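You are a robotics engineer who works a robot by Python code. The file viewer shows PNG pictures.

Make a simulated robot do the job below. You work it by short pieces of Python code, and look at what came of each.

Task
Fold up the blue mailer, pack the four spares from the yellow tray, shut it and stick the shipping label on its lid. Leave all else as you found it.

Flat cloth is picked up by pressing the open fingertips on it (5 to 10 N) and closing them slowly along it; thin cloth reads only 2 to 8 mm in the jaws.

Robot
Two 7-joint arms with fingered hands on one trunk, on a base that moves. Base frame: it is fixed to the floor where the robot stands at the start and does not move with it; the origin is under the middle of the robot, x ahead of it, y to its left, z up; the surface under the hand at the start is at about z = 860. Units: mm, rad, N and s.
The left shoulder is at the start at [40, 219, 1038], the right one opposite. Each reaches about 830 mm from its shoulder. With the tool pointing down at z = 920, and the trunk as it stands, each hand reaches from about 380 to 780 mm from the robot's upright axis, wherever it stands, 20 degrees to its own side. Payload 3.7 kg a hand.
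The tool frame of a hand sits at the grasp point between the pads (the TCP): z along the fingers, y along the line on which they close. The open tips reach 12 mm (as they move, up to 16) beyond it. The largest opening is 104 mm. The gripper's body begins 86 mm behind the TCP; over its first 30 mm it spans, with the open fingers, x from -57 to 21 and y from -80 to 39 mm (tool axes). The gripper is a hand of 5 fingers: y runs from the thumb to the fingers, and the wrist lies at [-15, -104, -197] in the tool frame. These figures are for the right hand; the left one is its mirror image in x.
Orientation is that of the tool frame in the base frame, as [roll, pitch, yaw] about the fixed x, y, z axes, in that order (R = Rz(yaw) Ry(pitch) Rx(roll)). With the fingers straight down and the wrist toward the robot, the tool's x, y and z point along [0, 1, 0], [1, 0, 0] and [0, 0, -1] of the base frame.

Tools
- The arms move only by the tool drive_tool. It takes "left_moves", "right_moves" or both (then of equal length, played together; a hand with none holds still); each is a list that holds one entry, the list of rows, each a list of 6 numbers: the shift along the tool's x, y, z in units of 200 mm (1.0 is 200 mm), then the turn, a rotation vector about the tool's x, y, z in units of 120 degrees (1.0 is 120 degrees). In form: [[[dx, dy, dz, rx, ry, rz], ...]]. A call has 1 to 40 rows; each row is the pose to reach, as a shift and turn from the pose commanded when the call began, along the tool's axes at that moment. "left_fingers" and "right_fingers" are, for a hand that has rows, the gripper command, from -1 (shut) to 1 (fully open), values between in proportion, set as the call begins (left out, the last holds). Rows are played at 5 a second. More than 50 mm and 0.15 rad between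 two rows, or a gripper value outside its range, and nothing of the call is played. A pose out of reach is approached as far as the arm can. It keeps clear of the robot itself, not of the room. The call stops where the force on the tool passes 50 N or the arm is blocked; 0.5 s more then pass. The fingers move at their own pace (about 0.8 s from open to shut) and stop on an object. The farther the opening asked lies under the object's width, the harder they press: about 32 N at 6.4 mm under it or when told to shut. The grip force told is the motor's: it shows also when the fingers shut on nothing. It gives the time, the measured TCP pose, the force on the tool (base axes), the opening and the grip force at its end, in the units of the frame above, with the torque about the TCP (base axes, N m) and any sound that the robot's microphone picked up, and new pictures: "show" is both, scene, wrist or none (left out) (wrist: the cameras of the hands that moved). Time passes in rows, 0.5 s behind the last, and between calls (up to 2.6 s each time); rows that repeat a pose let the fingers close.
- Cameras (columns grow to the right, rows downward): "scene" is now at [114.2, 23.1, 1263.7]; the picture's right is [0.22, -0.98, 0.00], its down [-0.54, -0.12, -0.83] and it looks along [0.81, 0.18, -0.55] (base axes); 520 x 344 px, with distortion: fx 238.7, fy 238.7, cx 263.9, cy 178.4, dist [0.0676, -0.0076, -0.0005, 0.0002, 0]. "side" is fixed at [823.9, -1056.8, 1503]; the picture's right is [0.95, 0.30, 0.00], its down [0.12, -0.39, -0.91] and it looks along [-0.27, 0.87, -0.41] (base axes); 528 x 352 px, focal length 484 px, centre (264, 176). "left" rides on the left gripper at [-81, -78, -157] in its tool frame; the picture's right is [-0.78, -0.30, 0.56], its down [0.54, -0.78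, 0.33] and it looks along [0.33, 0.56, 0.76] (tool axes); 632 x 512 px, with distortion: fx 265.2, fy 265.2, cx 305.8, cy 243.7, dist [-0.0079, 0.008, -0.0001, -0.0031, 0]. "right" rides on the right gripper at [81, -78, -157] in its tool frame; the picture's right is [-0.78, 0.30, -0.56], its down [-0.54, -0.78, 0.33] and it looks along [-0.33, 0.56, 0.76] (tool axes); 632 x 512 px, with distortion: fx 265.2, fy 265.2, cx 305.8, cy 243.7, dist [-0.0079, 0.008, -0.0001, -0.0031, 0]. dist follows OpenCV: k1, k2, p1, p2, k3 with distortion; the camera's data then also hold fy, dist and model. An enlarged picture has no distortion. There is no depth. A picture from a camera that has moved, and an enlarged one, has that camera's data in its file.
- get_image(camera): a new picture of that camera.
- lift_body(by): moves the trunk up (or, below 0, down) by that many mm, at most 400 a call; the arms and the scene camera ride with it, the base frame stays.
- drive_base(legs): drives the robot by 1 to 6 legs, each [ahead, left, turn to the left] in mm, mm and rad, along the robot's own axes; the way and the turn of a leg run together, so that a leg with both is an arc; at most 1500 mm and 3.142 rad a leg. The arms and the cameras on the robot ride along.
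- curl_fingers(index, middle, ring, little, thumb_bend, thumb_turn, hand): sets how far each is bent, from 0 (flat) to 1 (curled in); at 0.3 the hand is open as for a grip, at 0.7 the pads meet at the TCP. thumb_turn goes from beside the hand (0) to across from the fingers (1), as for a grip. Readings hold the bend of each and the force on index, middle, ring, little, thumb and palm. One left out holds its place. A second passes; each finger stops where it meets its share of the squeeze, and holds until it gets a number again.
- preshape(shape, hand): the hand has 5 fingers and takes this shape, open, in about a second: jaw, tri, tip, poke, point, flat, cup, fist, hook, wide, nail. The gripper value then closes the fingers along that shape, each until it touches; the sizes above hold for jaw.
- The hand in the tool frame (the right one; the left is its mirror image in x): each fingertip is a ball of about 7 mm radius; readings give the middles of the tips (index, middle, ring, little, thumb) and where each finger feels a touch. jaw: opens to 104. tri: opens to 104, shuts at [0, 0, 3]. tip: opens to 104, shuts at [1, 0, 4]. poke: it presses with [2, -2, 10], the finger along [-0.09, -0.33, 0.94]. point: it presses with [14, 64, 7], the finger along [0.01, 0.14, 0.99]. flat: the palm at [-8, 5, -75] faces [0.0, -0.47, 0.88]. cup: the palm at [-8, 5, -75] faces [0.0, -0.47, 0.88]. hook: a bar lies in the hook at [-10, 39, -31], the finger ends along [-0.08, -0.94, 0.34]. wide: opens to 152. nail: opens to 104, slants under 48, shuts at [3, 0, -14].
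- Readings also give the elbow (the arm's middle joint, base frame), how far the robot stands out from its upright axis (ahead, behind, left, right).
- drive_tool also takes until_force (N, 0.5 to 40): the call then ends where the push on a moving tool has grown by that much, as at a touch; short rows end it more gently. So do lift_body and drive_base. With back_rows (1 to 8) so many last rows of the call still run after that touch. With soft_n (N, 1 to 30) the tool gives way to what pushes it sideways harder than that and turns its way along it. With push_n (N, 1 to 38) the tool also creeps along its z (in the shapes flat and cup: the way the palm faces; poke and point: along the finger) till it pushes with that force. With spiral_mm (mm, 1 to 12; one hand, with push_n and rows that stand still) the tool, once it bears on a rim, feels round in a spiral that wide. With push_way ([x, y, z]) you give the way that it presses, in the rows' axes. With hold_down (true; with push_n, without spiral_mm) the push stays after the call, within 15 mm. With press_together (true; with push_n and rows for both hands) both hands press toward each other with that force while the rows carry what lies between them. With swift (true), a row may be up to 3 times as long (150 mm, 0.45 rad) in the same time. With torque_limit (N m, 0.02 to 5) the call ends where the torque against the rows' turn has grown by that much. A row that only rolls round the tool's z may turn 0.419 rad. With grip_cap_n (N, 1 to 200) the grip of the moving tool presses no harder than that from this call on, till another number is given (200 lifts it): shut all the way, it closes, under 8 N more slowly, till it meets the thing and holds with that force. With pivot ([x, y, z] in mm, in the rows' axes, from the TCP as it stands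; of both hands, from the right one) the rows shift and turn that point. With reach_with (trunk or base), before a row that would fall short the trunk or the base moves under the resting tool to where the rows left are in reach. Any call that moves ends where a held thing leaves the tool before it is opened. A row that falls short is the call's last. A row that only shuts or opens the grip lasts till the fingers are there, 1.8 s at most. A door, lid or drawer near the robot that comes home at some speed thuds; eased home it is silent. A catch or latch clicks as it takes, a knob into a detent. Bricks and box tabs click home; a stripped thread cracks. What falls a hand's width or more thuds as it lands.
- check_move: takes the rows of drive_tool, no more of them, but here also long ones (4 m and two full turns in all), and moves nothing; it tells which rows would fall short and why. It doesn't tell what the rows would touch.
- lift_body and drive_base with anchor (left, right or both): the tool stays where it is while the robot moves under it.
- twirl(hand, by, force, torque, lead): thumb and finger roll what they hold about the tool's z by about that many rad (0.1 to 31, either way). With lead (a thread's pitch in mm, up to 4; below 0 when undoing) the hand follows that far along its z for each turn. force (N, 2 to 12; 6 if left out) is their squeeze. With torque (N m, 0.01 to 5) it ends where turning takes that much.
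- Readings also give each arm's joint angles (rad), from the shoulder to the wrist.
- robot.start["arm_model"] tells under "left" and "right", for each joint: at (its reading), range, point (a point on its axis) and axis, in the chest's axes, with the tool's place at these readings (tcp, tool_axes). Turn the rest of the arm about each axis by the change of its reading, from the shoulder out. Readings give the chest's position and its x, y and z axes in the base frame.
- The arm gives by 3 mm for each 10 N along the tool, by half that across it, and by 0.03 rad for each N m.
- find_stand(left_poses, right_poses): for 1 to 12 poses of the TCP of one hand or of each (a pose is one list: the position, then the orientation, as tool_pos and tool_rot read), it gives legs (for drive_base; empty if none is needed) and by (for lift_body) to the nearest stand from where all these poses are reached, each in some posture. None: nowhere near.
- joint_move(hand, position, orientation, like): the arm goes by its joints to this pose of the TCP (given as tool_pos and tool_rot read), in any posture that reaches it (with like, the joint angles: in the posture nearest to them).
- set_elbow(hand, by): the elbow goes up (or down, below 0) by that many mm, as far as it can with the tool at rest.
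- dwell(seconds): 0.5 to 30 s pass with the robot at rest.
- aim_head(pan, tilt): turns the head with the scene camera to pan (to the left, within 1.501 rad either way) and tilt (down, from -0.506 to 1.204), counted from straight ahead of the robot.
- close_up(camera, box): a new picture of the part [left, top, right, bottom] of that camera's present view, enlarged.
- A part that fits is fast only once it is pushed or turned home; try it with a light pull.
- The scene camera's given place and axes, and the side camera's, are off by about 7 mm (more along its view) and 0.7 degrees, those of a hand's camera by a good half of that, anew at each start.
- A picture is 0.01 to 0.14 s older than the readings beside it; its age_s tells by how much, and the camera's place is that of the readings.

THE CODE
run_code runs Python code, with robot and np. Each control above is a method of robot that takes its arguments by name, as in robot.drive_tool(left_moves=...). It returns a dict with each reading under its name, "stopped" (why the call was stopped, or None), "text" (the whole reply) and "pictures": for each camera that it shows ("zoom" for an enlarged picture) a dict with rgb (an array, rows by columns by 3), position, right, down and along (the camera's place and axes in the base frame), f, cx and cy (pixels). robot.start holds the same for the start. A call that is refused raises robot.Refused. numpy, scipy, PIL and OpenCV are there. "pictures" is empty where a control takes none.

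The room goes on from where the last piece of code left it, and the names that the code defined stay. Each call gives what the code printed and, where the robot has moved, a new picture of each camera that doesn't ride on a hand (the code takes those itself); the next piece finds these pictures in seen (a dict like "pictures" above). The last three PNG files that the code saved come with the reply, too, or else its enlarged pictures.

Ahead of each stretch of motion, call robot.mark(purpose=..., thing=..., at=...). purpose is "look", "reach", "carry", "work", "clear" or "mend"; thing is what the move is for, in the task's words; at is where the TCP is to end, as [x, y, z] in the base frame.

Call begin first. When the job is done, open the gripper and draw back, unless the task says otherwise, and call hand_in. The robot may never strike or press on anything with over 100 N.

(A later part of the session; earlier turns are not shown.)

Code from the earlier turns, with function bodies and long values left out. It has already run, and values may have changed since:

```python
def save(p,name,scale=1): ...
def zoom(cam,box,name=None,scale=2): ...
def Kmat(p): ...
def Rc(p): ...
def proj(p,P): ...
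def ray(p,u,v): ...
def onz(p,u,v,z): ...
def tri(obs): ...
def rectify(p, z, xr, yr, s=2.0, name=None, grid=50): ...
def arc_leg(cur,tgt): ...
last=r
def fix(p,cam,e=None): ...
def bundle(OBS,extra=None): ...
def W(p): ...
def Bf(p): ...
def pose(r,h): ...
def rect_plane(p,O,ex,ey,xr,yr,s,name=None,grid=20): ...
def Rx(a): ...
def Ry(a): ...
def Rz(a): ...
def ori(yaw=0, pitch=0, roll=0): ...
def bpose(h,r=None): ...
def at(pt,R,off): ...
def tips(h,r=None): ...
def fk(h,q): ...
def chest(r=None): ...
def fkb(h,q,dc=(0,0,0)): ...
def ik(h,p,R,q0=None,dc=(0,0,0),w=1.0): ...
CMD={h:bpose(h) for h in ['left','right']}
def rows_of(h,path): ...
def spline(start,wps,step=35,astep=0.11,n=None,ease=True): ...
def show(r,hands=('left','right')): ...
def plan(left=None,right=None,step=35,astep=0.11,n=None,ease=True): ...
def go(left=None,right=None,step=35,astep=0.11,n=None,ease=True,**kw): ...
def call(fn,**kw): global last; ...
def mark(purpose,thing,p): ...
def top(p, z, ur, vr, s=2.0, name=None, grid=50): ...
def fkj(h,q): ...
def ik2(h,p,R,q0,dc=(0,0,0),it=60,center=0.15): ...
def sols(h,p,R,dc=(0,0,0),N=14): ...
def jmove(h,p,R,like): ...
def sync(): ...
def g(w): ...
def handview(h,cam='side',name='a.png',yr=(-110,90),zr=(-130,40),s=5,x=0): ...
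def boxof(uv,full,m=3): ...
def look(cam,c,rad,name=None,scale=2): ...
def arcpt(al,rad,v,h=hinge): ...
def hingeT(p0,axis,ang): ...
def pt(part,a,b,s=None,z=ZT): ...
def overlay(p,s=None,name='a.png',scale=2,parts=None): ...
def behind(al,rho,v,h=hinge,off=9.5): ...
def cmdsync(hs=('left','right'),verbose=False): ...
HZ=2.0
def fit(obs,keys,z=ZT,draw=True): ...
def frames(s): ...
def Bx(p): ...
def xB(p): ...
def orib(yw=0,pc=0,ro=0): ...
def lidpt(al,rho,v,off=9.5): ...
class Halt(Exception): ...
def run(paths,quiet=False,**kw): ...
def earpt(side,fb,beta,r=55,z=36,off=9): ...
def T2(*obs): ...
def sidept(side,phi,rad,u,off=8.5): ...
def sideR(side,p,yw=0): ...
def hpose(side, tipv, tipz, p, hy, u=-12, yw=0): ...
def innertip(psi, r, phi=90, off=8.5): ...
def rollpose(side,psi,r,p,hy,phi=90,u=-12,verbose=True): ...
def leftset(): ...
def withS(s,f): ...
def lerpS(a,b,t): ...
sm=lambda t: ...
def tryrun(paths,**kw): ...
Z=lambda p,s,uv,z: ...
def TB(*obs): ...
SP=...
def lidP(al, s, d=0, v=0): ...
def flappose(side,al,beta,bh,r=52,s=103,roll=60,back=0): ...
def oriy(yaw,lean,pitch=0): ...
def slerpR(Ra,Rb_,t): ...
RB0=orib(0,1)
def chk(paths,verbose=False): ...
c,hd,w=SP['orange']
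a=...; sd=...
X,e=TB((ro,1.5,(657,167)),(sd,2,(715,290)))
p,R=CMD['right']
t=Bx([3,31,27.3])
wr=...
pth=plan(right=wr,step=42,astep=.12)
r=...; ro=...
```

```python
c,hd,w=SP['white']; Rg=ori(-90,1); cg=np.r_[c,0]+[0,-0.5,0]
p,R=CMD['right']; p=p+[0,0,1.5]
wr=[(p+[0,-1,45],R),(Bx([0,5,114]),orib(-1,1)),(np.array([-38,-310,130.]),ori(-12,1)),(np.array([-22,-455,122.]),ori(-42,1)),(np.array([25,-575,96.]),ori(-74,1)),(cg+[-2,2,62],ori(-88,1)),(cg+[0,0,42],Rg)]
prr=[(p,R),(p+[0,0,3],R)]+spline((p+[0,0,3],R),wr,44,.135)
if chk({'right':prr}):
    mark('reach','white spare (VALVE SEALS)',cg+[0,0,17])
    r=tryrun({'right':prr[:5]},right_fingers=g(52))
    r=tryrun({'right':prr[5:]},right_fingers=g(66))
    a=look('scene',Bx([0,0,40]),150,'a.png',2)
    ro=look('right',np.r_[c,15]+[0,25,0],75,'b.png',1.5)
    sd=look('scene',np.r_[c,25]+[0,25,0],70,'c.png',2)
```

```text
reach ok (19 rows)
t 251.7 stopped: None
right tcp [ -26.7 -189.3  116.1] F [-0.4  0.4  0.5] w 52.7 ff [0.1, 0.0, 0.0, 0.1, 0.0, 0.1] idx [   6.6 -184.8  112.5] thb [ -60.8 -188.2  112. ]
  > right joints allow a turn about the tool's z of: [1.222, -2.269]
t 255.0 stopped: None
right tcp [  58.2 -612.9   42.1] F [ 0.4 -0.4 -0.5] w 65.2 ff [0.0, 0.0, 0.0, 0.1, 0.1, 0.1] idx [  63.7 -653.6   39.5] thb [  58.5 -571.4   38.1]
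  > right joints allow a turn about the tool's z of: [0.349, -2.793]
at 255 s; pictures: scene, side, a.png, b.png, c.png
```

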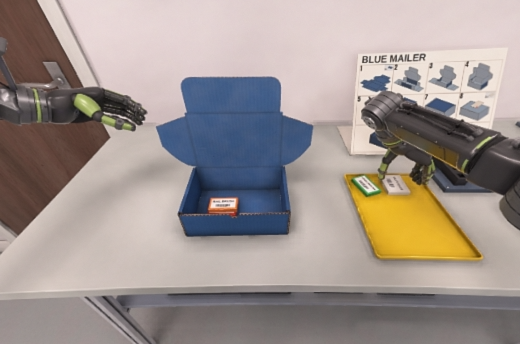

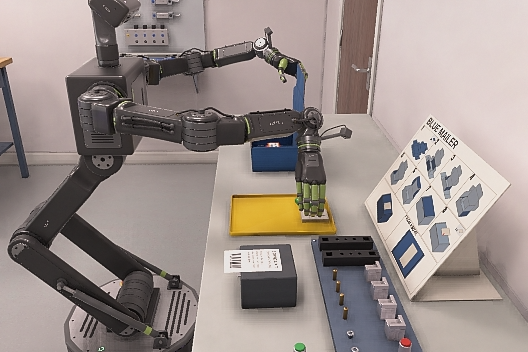

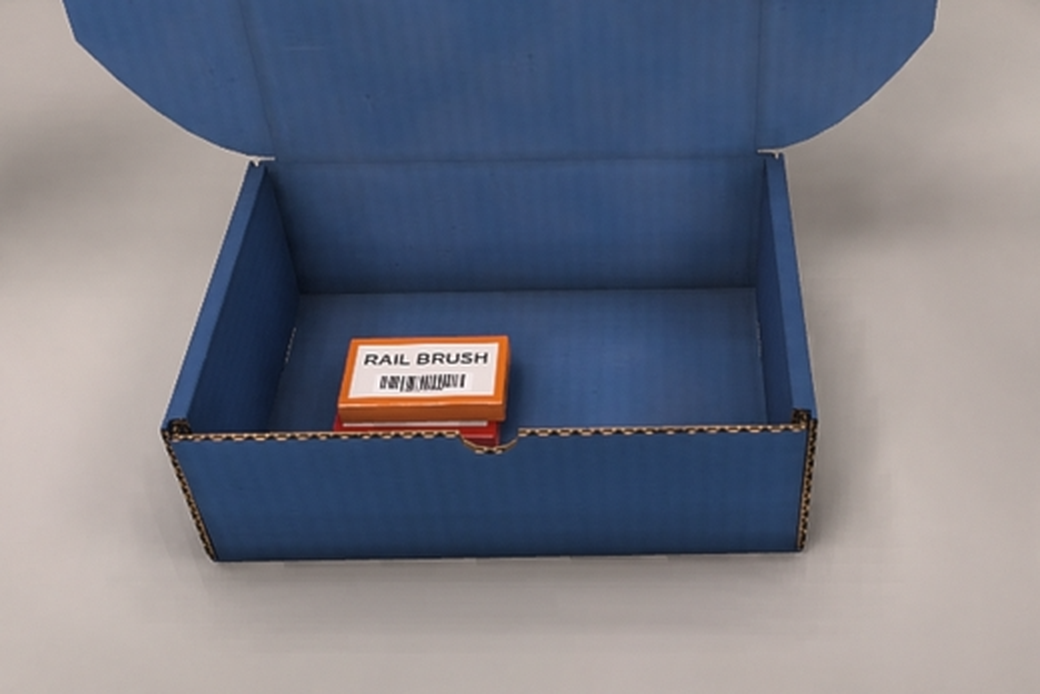

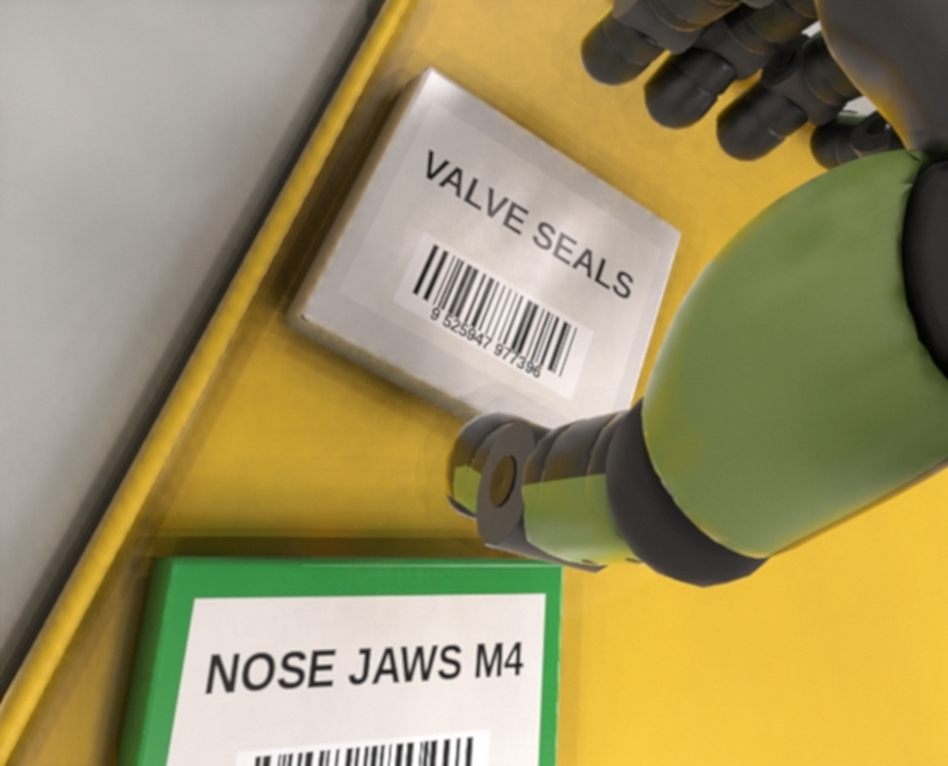

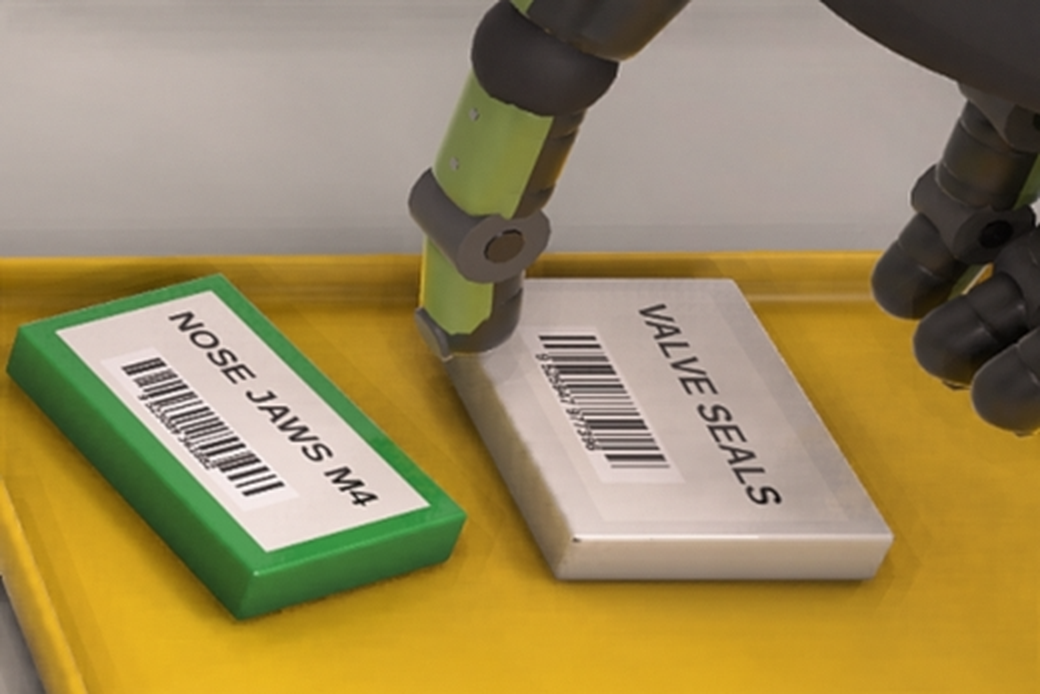

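```python
p,R=bpose('right'); out={}
for nm,o1,o2 in [('wFR',(431,68),(735,280)),('wNR',(682,236),(892,532)),('gFR',(176,560),(220,273)),('gNR',(562,568),(466,515))]:
    X,e=TB((ro,1.5,o1),(sd,2,o2)); out[nm]=R.T@(X-p); print(nm,X,e,out[nm].round(1))
X=Z(ro,1.5,(304,319),14.5); out['wFL']=R.T@(X-p); print(X,out['wFL'].round(1))
dy=(out['wFR'][1]+out['wFL'][1])/2; print(dy)
if abs(dy)<4:
    pc,Rc_=CMD['right']; t=pc+dy*R[:,1]; t[2]=17
    mark('reach','white spare (VALVE SEALS)',t)
    r=tryrun({'right':[(t+[0,0,dz],Rc_) for dz in (12,4,0)]})
    if r and np.linalg.norm(r['right_contact_force'])<6:
        r=tryrun({'right':[(t,Rc_)]*2},right_fingers=-1,grip_cap_n=10)
    ro=look('right',np.r_[c,15]+[0,25,0],75,'b.png',1.5)
```

```text
wFR [  91.1 -638.6   14.8] [0.6 0.6] [32.9 25.3 27.7]
wNR [  22.6 -636.8   15.4] [0.6 0.6] [-35.6  23.3  27.3]
gFR [  93.3 -542.7   16. ] [0. 0.] [ 35.3 -70.6  24.5]
gNR [  28.1 -564.7   15.3] [0.5 0.5] [-29.9 -48.8  25.9]
[  91.7 -582.5   14.5] [ 33.6 -30.8  26.9]
-2.7960407985146496
t 256.2 stopped: None
right tcp [  57.7 -609.6   17.3] F [-0.3 -0.1  0.1] w 65.2 ff [0.0, 0.0, 0.0, 0.1, 0.0, 0.0] idx [  63.3 -650.3   14.7] thb [  57.9 -568.2   13.3]
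  > right joints allow a turn about the tool's z of: [0.349, -2.793]
t 258.3 stopped: None
right tcp [  57.6 -609.7   17.3] F [-0.3 -1.1  2. ] w 50.0 ff [4.7, 3.4, 1.9, 0.1, 11.4, 0.0] idx [  63.8 -642.6   13.9] thb [  58.5 -576.8   13.7]
  > left_mean force: [0.03, 0.12, 0.14]
  > right_mean force: [0.07, -0.17, 0.21]
  > right_touch: [[5.3, 28.2, 4.3], [-11.2, 27.0, 4.3], [-26.9, 26.0, 2.8], -, [1.1, -29.2, 3.3]]
  > right joints allow a turn about the tool's z of: [0.349, -2.793]
at 258 s; pictures: scene, side, b.png
```

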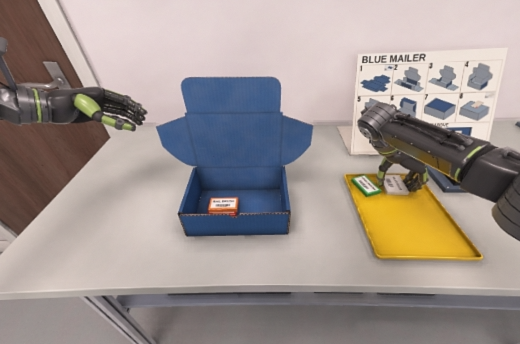

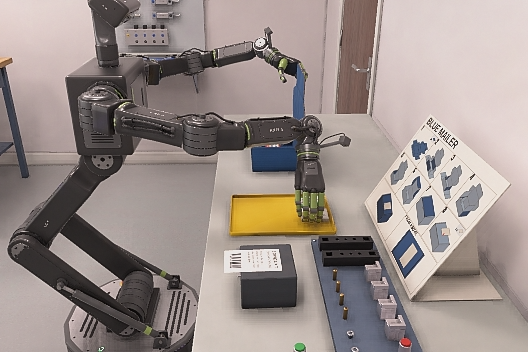

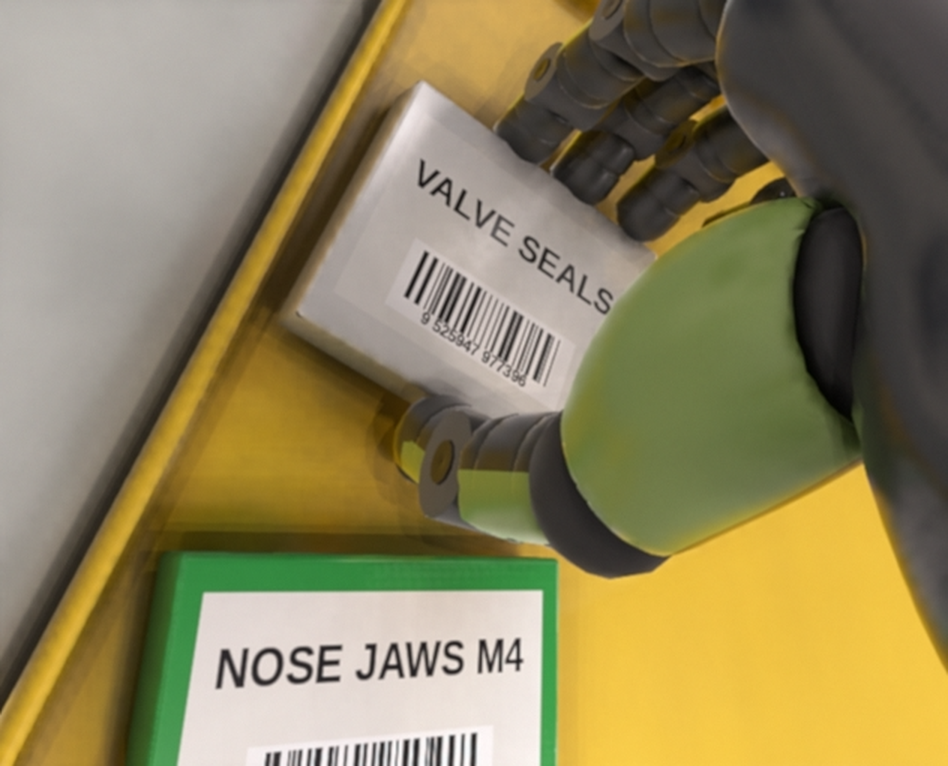

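```python
p,R=CMD['right']; t=Bx([3,-37,16.3])
wr=[(p+[0,0,26],R),(np.array([28,-580,90.]),ori(-76,1)),(np.array([-20,-465,122.]),ori(-44,1)),(np.array([-34,-335,128.]),ori(-14,1)),(Bx([-2,-62,116]),orib(-1,1)),(t+[0,-2,62],RB0),(t+[0,0,24],RB0),(t+[0,0,6],RB0),(t,RB0)]
pth=plan(right=wr,step=42,astep=.135)
print([xB(p).round(0).tolist() for p,R in pth['right']])
if chk(pth):
    mark('carry','white spare into the blue mailer',t)
    r=tryrun(pth)
    ro=look('right',Bx([4,-20,10]),90,'b.png',1.5)
```

```text
[[81.0, -422.0, 46.0], [72.0, -414.0, 68.0], [56.0, -398.0, 86.0], [43.0, -380.0, 97.0], [31.0, -357.0, 106.0], [19.0, -329.0, 114.0], [9.0, -298.0, 120.0], [2.0, -265.0, 123.0], [-3.0, -231.0, 125.0], [-7.0, -195.0, 127.0], [-9.0, -158.0, 128.0], [-8.0, -118.0, 127.0], [-4.0, -78.0, 121.0], [-0.0, -52.0, 108.0], [3.0, -39.0, 76.0], [3.0, -37.0, 46.0], [3.0, -37.0, 16.0]]
reach ok (17 rows)
t 262.2 stopped: None
right tcp [ -21.9 -222.6   18.8] F [-0.   0.2  3.5] w 50.1 ff [4.9, 3.1, 5.4, 0.0, 9.5, 0.0] idx [  10.  -216.2   14.9] thb [ -56.  -222.7   14.6]
  > right_touch: [[6.1, 28.2, 4.0], [-10.5, 27.3, 4.0], [-28.3, 26.0, 4.2], -, [-0.1, -27.6, 3.3]]
  > right joints allow a turn about the tool's z of: [1.571, -2.443]
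at 262 s; pictures: scene, side, b.png
```

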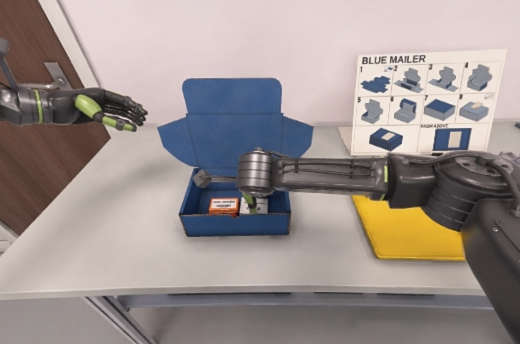

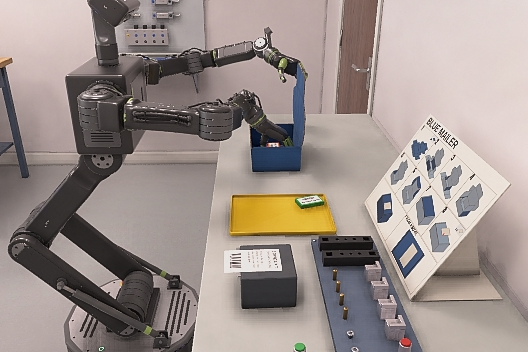

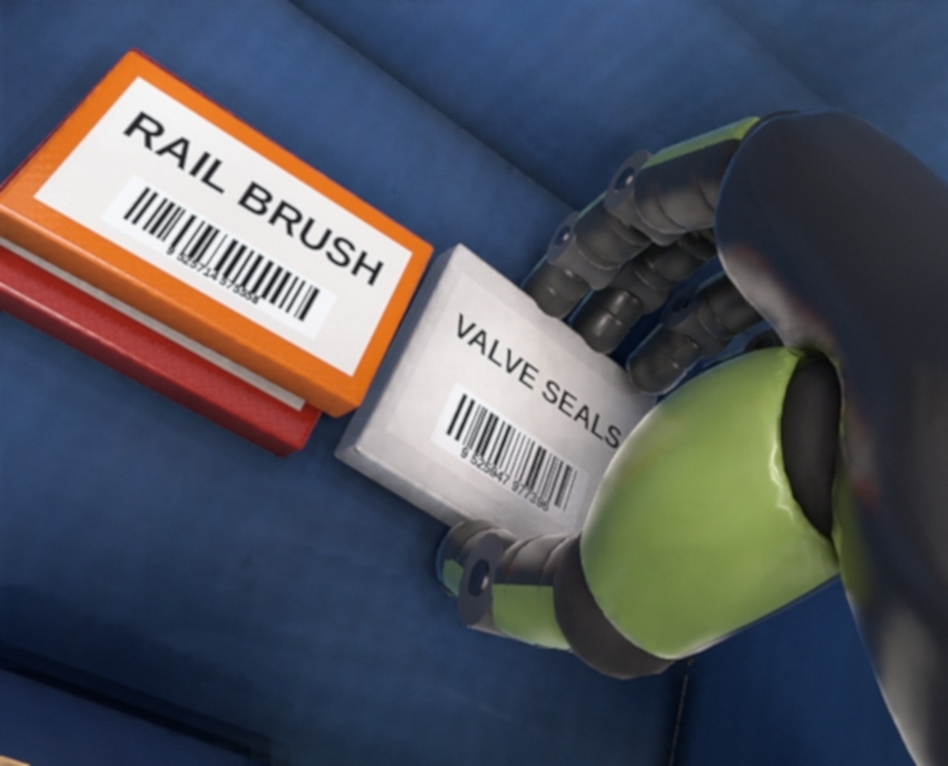

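```python
c=np.array([53.6,-532.6]); Rg=ori(-71.5,1); cg=np.r_[c,0]-3*Rg[:,0]
p,R=CMD['right']; p=p+[0,0,2.5]
wr=[(p+[0,-1,45],R),(Bx([-1,-56,114]),orib(-1,1)),(np.array([-36,-335,128.]),ori(-12,1)),(np.array([-18,-460,118.]),ori(-40,1)),(np.array([28,-520,92.]),ori(-62,1)),(cg+[-2,0,62],ori(-70,1)),(cg+[0,0,42],Rg)]
prr=[(p,R),(p+[0,0,3],R)]+spline((p+[0,0,3],R),wr,44,.135)
if chk({'right':prr}):
    mark('reach','green spare (NOSE JAWS M4)',cg+[0,0,17])
    r=tryrun({'right':prr[:5]},right_fingers=g(66))
    r=tryrun({'right':prr[5:]},right_fingers=g(54))
    a=look('scene',Bx([0,0,40]),150,'a.png',2)
    ro=look('right',np.r_[c,15]+[0,12,0],65,'b.png',1.5)
    sd=look('scene',np.r_[c,25]+[0,12,0],60,'c.png',2)
```

```text
reach ok (16 rows)
t 263.7 stopped: None
right tcp [ -26.3 -244.3  114.7] F [ 0.4  0.6 -0.2] w 65.9 ff [0.0, 0.0, 0.1, 0.0, 0.0, 0.0] idx [  14.  -238.6  112. ] thb [ -66.7 -243.5  111.6]
  > right joints allow a turn about the tool's z of: [1.745, -2.443]
t 266.4 stopped: None
right tcp [  50.5 -533.7   42.6] F [ 0.   0.7 -0.7] w 53.5 ff [0.0, 0.0, 0.0, 0.1, 0.0, 0.0] idx [  66.8 -562.4   38.9] thb [  39.5 -500.8   39.3]
  > right joints allow a turn about the tool's z of: [0.873, -2.793]
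at 266 s; pictures: scene, side, a.png, b.png, c.png
```

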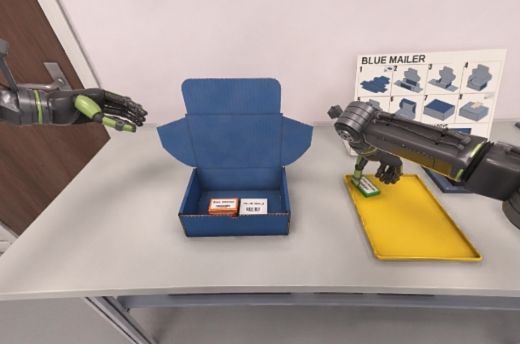

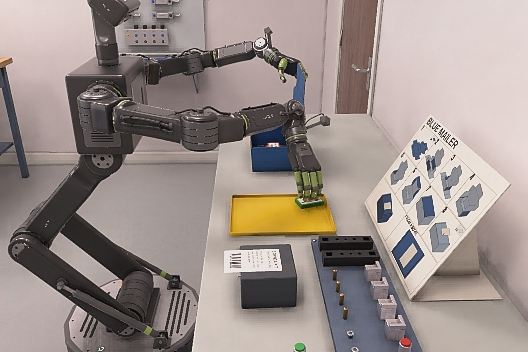

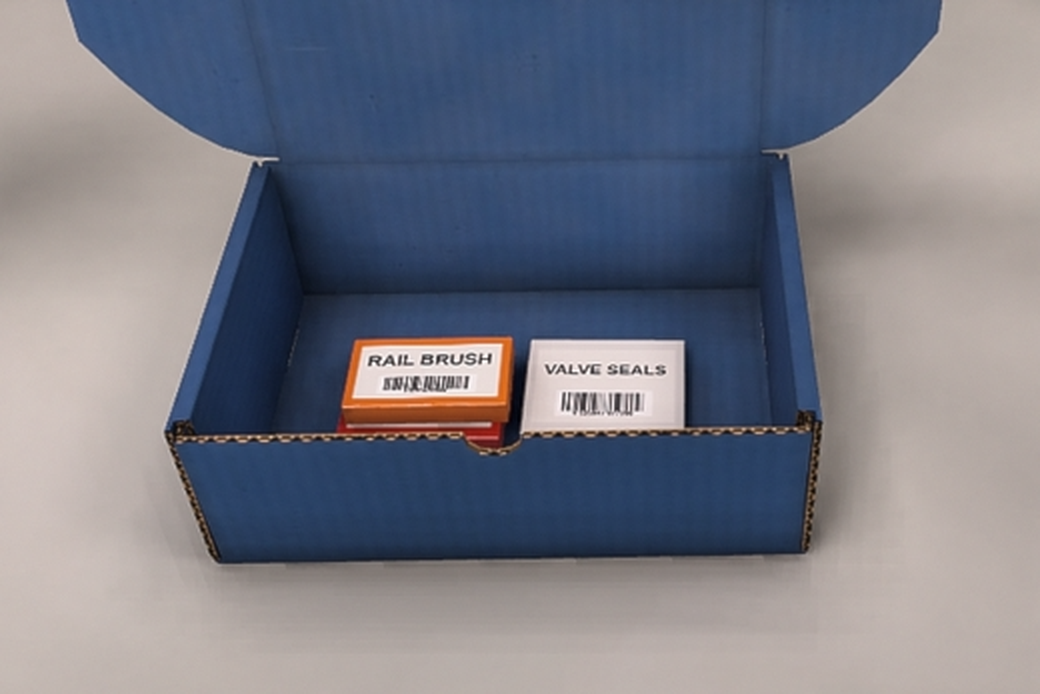

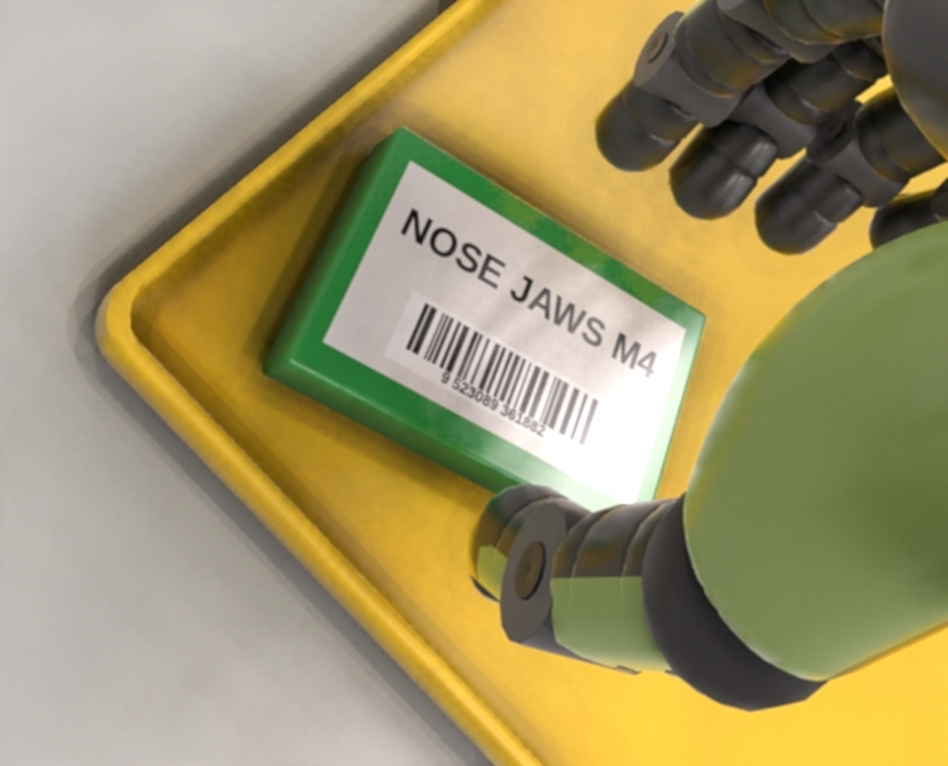

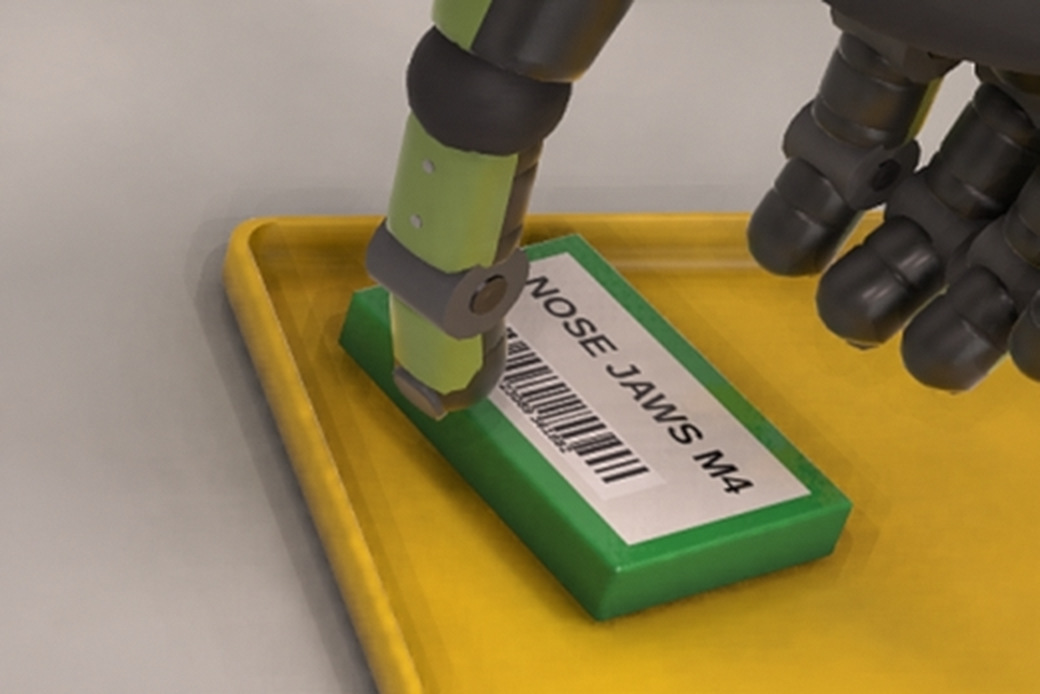

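```python
p,R=bpose('right'); out={}
for nm,o1,o2 in [('FR',(403,127),(579,234)),('NR',(705,316),(851,504)),('FL',(288,361),(356,292))]:
    X,e=TB((ro,1.5,o1),(sd,2,o2)); out[nm]=R.T@(X-p); print(nm,X,e,out[nm].round(1))
print('white top',[xB(Z(a,2,x,14.5)).round(1) for x in [(531,340),(685,340)]])
dy=(out['FR'][1]+out['FL'][1])/2; print(dy)
if abs(dy)<4:
    pc,Rc_=CMD['right']; t=pc+dy*R[:,1]; t[2]=16.8
    mark('reach','green spare (NOSE JAWS M4)',t)
    r=tryrun({'right':[(t+[0,0,dz],Rc_) for dz in (12,4,0)]})
    if r and np.linalg.norm(r['right_contact_force'])<6:
        r=tryrun({'right':[(t,Rc_)]*2},right_fingers=-1,grip_cap_n=10)
        if r and r['right_gripper_width']>34:
            p,R=CMD['right']; t=Bx([4,-40,28.3])
            wr=[(p+[0,-1,26],R),(np.array([24,-522,90.]),ori(-62,1)),(np.array([-20,-460,120.]),ori(-40,1)),(np.array([-34,-335,128.]),ori(-12,1)),(Bx([-2,-62,118]),orib(-1,1)),(t+[0,-2,56],RB0),(t+[0,0,24],RB0),(t+[0,0,6],RB0),(t,RB0)]
            pth=plan(right=wr,step=42,astep=.135)
            if chk(pth):
                mark('carry','green spare into the blue mailer',t)
                r=tryrun(pth)
    ro=look('right',Bx([4,-20,20]),90,'b.png',1.5)
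```

```text
FR [  92.6 -542.1   16.2] [0.4 0.4] [37.2 21.  26.7]
NR [  28.  -564.7   15.3] [0.3 0.3] [-31.2  21.8  27.7]
FL [  78.  -500.5   16.5] [0.3 0.3] [ 36.7 -23.   25.7]
white top [array([30.6, -0.4, 14.5]), array([ 29.3, -70.5,  14.5])]
-1.0102738978784576
t 267.5 stopped: None
right tcp [  50.9 -532.3   17.1] F [0.2 0.2 1.1] w 53.6 ff [0.0, 0.1, 0.0, 0.1, 1.4, 0.1] idx [  67.4 -561.    13.3] thb [  39.9 -499.5   13.9]
  > right_touch: [-, -, -, -, [3.8, -39.8, 12.5]]
  > right joints allow a turn about the tool's z of: [0.873, -2.793]
t 268.8 stopped: None
right tcp [  50.8 -531.8   17.1] F [-0.6  0.4  1.9] w 39.6 ff [5.5, 2.0, 2.1, 0.0, 12.2, 0.1] idx [  64.5 -554.1   13.7] thb [  41.6 -503.2   13.4]
  > left_mean force: [0.13, 0.19, -0.05]
  > right_mean force: [-0.17, 0.25, 1.94]
  > right_touch: [[6.9, 20.5, 3.7], [-11.8, 20.0, 3.2], [-25.6, 19.0, 0.8], -, [2.1, -26.6, 4.4]]
  > right joints allow a turn about the tool's z of: [0.873, -2.793]
reach ok (14 rows)
t 272.1 stopped: None
right tcp [ -23.3 -227.6   28.3] F [-0.3  0.4 -0.8] w 39.4 ff [4.8, 3.2, 2.0, 0.0, 10.0, 0.0] idx [   2.2 -221.7   25. ] thb [ -53.3 -228.1   24.9]
  > right_touch: [[6.0, 20.8, 3.7], [-11.4, 19.9, 2.6], [-27.1, 19.7, 0.7], -, [-1.1, -25.5, 2.5]]
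  > right joints allow a turn about the tool's z of: [1.745, -2.443]
at 272 s; pictures: scene, side, b.png
```

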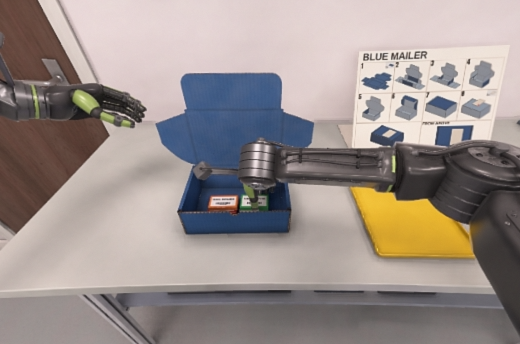

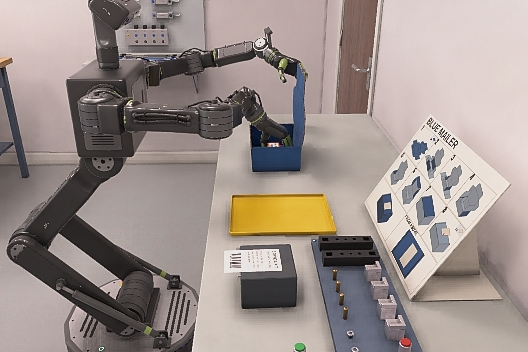

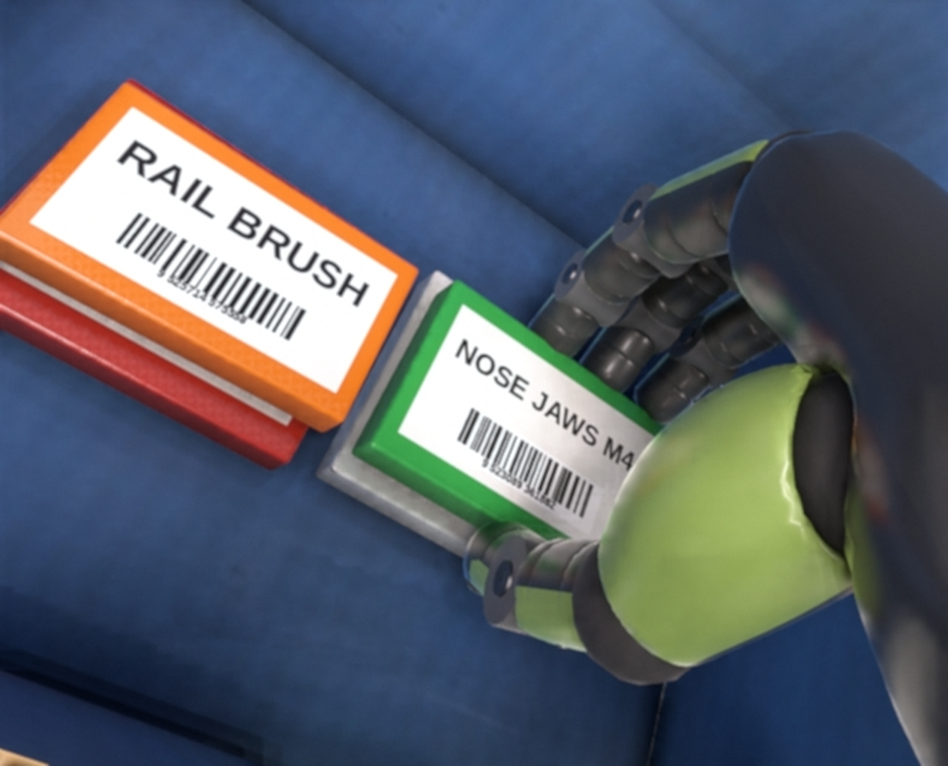

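```python
fp=flappose('R',92,0,0,back=62)
p,R=CMD['right']
wr=[(p+[0,-1,45],R),(Bx([-2,-58,116]),R),(Bx([-4,-150,160]),slerpR(R,fp[1],.3)),(Bx([8,-228,196]),slerpR(R,fp[1],.7)),(Bx([52,-230,217]),slerpR(R,fp[1],.97)),fp]
prr=[(p,R),(p+[0,0,3],R)]+spline((p+[0,0,3],R),wr,38,.135)
if chk({'right':prr}):
    mark('reach','right flap of the lid',fp[0])
    r=tryrun({'right':prr[:5]},right_fingers=g(54))
    r=tryrun({'right':prr[5:]},right_fingers=g(40))
    a=look('scene',Bx([30,0,130]),230,'a.png',2.4)
    ro=look('right',Bx([78,-150,180]),110,'b.png',1.5)
    ll=look('left',Bx([78,150,180]),110,'c.png',1.5)
```

```text
reach ok (15 rows)
t 274.2 stopped: None
right tcp [ -28.  -243.1  110.8] F [ 0.3  0.2 -0.3] w 53.0 ff [0.0, 0.1, 0.1, 0.0, 0.1, 0.0] idx [   5.7 -236.7  106.9] thb [ -63.1 -243.7  107.5]
  > right joints allow a turn about the tool's z of: [1.745, -2.443]
t 276.7 stopped: None
right tcp [  56.8 -398.2  215. ] F [-0.7  0.4  0.3] w 40.1 ff [0.1, 0.1, 0.1, 0.0, 0.0, 0.0] idx [  83.6 -391.5  218.2] thb [  29.4 -395.5  213.6]
  > right joints allow a turn about the tool's z of: [1.745, -1.571]
at 277 s; pictures: scene, side, a.png, b.png, c.png
```

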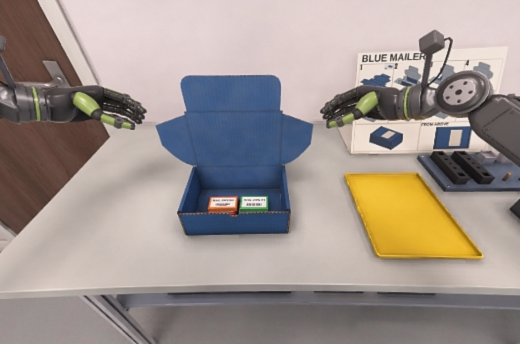

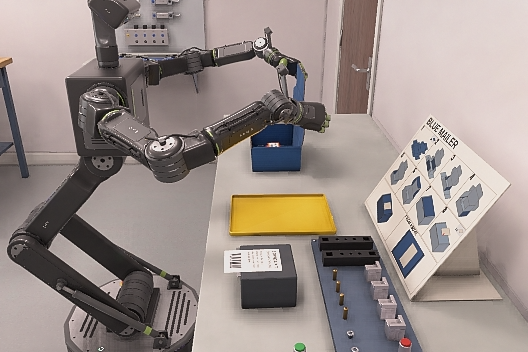

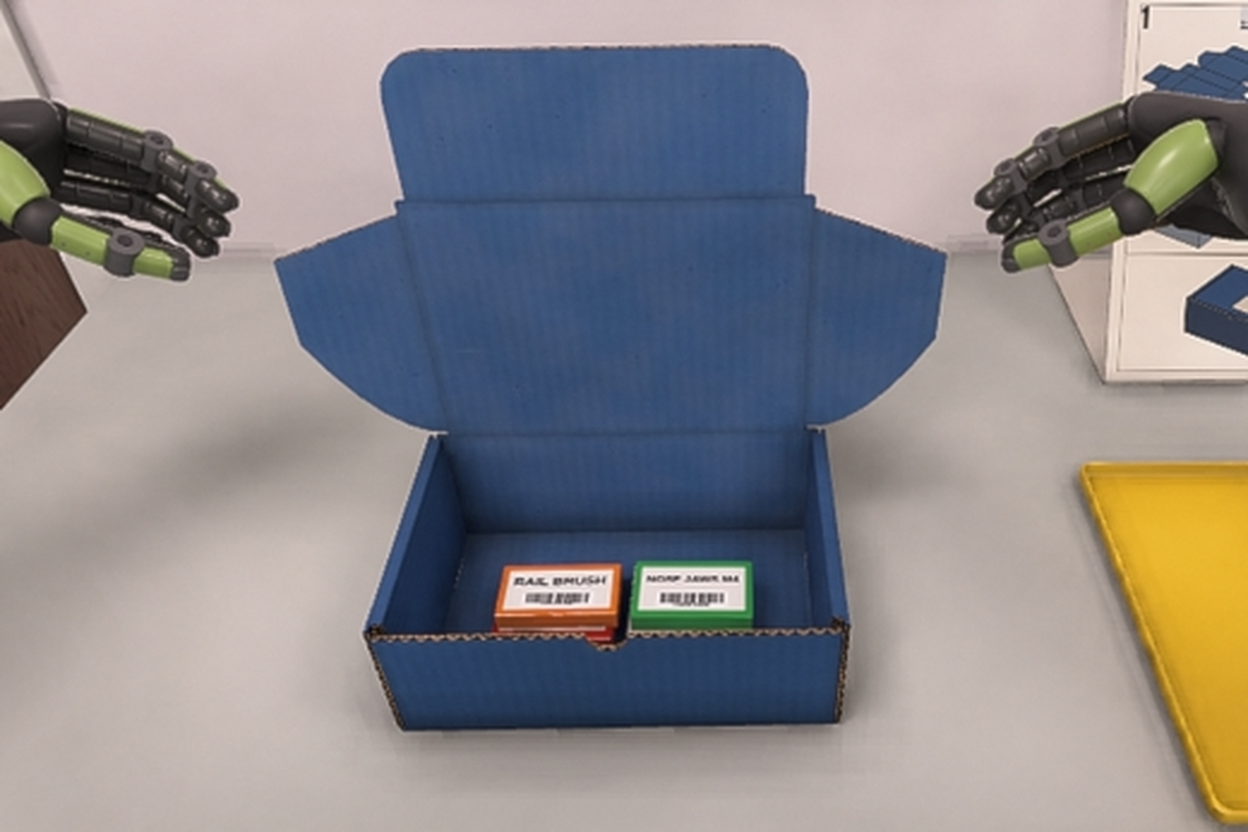

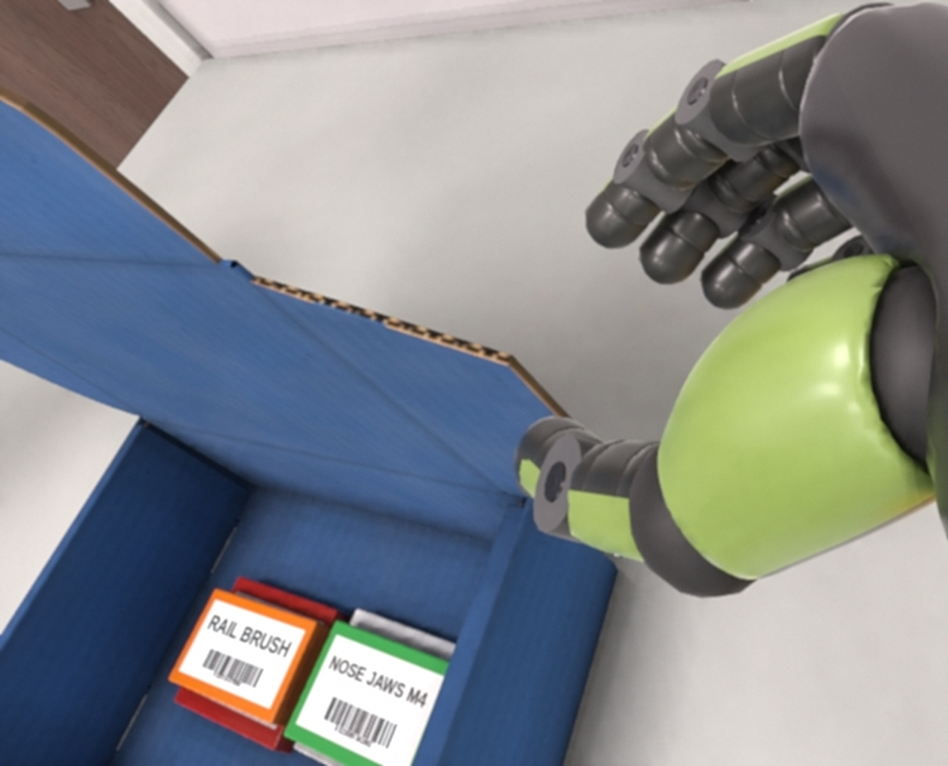

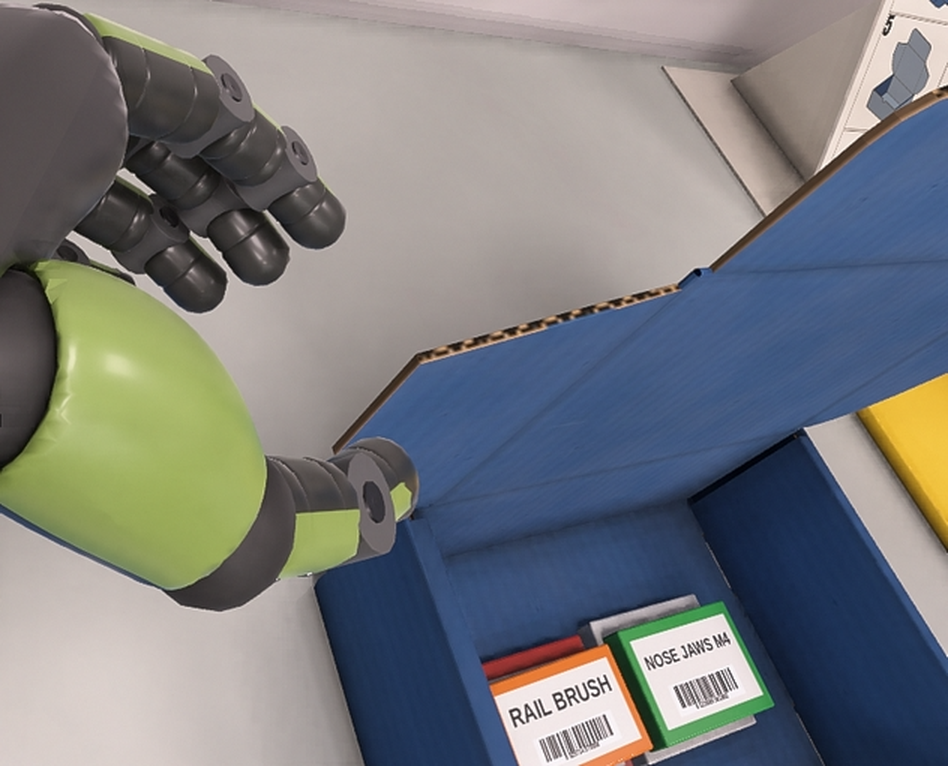

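```python
fit([(a,2.4,dict(bLF=(403,729),bRF=(839,722),nL=(585,636),nR=(630,636),fL2=(274,263),fL1=(299,340),fR2=(947,255),fR1=(937,338),lidL=(395,201),lidR=(814,196),fwR=(843,630),fwL=(369,638))),(ro,1.5,dict(fR2=(510,358),lidR=(232,263),bRB=(616,571))),(ll,1.5,dict(fL2=(418,357),fL1=(335,449),lidL=(700,271),bLB=(315,588)))],['u','v','yaw','F','B','lid','fR','fL'],z=HZ)
print(T2((a,2.4,(947,255)),(ro,1.5,(510,358))),T2((a,2.4,(274,263)),(ll,1.5,(418,357))))
print(T2((a,2.4,(814,196)),(ro,1.5,(232,263))),T2((a,2.4,(395,201)),(ll,1.5,(700,271))))
print('wall top L',T2((ro,1.5,(143,424)),(a,2.4,(436,433))),'wall top R',T2((ll,1.5,(801,432)),(a,2.4,(818,429))))
print('tuck top',T2((a,2.4,(765,45)),(ro,1.5,(5,97))))
def fpath(side,seq): return [flappose(side,*x) for x in seq]
seq1=[(92,15,14),(91,30,27),(90,45,38),(89,60,48),(88,75,57),(88,93,66)]
seq2=[(78,93,66),(66,93,66),(52,93,66)]
old=dict(CMD)
pth=plan(left=[flappose('L',92,0,0)]+fpath('L',seq1+seq2),right=[flappose('R',92,0,0)]+fpath('R',seq1+seq2),step=20,astep=.1); chk(pth)
```

```text
{'u': -29.4, 'v': -185.7, 'yaw': 0.8, 'F': 90.2, 'B': 88.3, 'lid': 0.7, 'fR': 2.2, 'fL': -0.0} rms mm 1.52 max 4.5
(array([  78.3, -178.5,  201. ]), array([0.8, 0.8])) (array([ 82.4, 178.5, 200. ]), array([0.1, 0.1]))
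(array([  81.7, -107. ,  233.9]), array([0.6, 0.6])) (array([ 82.7, 106.9, 233.5]), array([0.2, 0.2]))
wall top L (array([ 77.1, 113.7,  86.9]), array([0.8, 0.8])) wall top R (array([  77.2, -115.3,   84.9]), array([0.6, 0.6]))
tuck top (array([ 90. , -83. , 299.3]), array([6.1, 6.1]))
reach ok (20 rows)
at 277 s; pictures: scene, side
```

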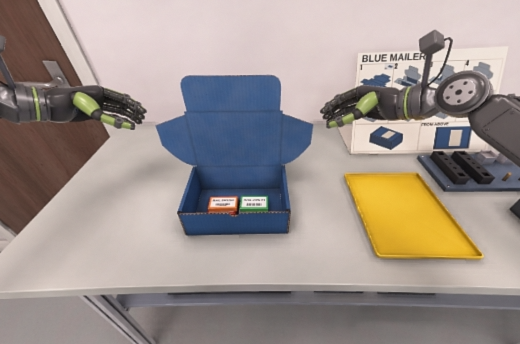

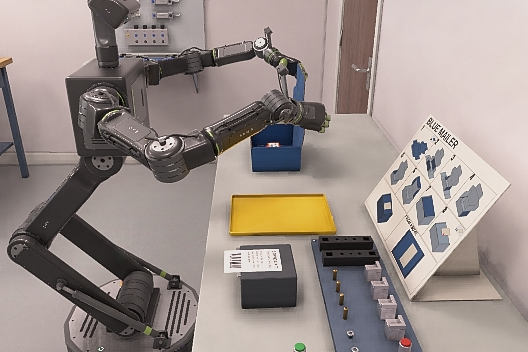

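```python
HU,HZ2=80.3,82.0
def lidP(al,s,d=0,v=0):
    a=np.radians(al); return np.array([HU-s*np.cos(a)-d*np.sin(a),v,HZ2+s*np.sin(a)-d*np.cos(a)])
def flappose(side,al,beta,bh,r=52,s=102,roll=60,back=0):
    k=-1 if side=='R' else 1; b=np.radians(beta)
    R=orib(k*bh,0,-k*roll)
    return (Bx(lidP(al,s,r*np.sin(b),k*(105+r*np.cos(b))))-(back+3)*R[:,2],R)
fl,fr=flappose('L',91,0,0),flappose('R',91,1.5,0)
pth=plan(left=[fl],right=[fr],n=5)
if chk(pth):
    mark('reach','side flaps of the lid',fr[0])
    r=tryrun(pth,left_fingers=g(30),right_fingers=g(30))
    r=tryrun({'left':[fl]*2,'right':[fr]*2},left_fingers=-1,right_fingers=-1,grip_cap_n=8)
    a=look('scene',Bx([30,0,130]),230,'a.png',2.4)
    ro=look('right',Bx([78,-150,180]),80,'b.png',1.5)
    ll=look('left',Bx([78,150,180]),80,'c.png',1.5)
```

```text
reach ok (5 rows)
t 278.8 stopped: None
left tcp [ 51.3 -25.  185.5] F [-0.6 -0.5  0.3] w 29.7 ff [0.0, 0.0, 0.0, 0.0, 0.0, 0.0] idx [ 73.9 -31.7 188.6] thb [ 28.5 -28.  184.2]
right tcp [  53.2 -344.3  186. ] F [ 0.1  0.2 -0.4] w 30.8 ff [0.1, 0.0, 0.1, 0.1, 0.0, 0.1] idx [  75.  -336.9  189.2] thb [  30.2 -342.2  184.6]
  > left joints allow a turn about the tool's z of: [1.396, -1.92]
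  > right joints allow a turn about the tool's z of: [1.92, -1.571]
t 280.8 stopped: None
left tcp [ 51.5 -24.8 185.5] F [1.7 0.2 0.6] w 0.0 ff [5.4, 0.7, 1.3, 0.0, 7.0, 0.0] idx [ 54.6 -31.2 189.5] thb [ 40.4 -27.5 183.7]
right tcp [  54.  -343.1  185.2] F [-0.4  0.1 -0.3] w 1.0 ff [2.6, 2.3, 1.7, 0.0, 6.6, 0.1] idx [  60.3 -336.7  188.4] thb [  45.7 -340.9  184.5]
  > left_mean force: [0.11, 0.03, 0.13]
  > left_touch: [[-6.1, -1.5, 3.9], [9.8, -1.8, 3.0], [28.2, -3.2, 1.1], -, [-0.3, -5.0, 2.3]]
  > right_mean force: [0.05, -0.15, 0.12]
  > right_touch: [[5.9, 1.8, 3.7], [-11.3, 0.3, 3.7], [-26.9, 0.1, 0.9], -, [0.3, -2.5, 1.5]]
  > left joints allow a turn about the tool's z of: [1.396, -1.92]
  > right joints allow a turn about the tool's z of: [1.92, -1.571]
at 281 s; pictures: scene, side, a.png, b.png, c.png
```

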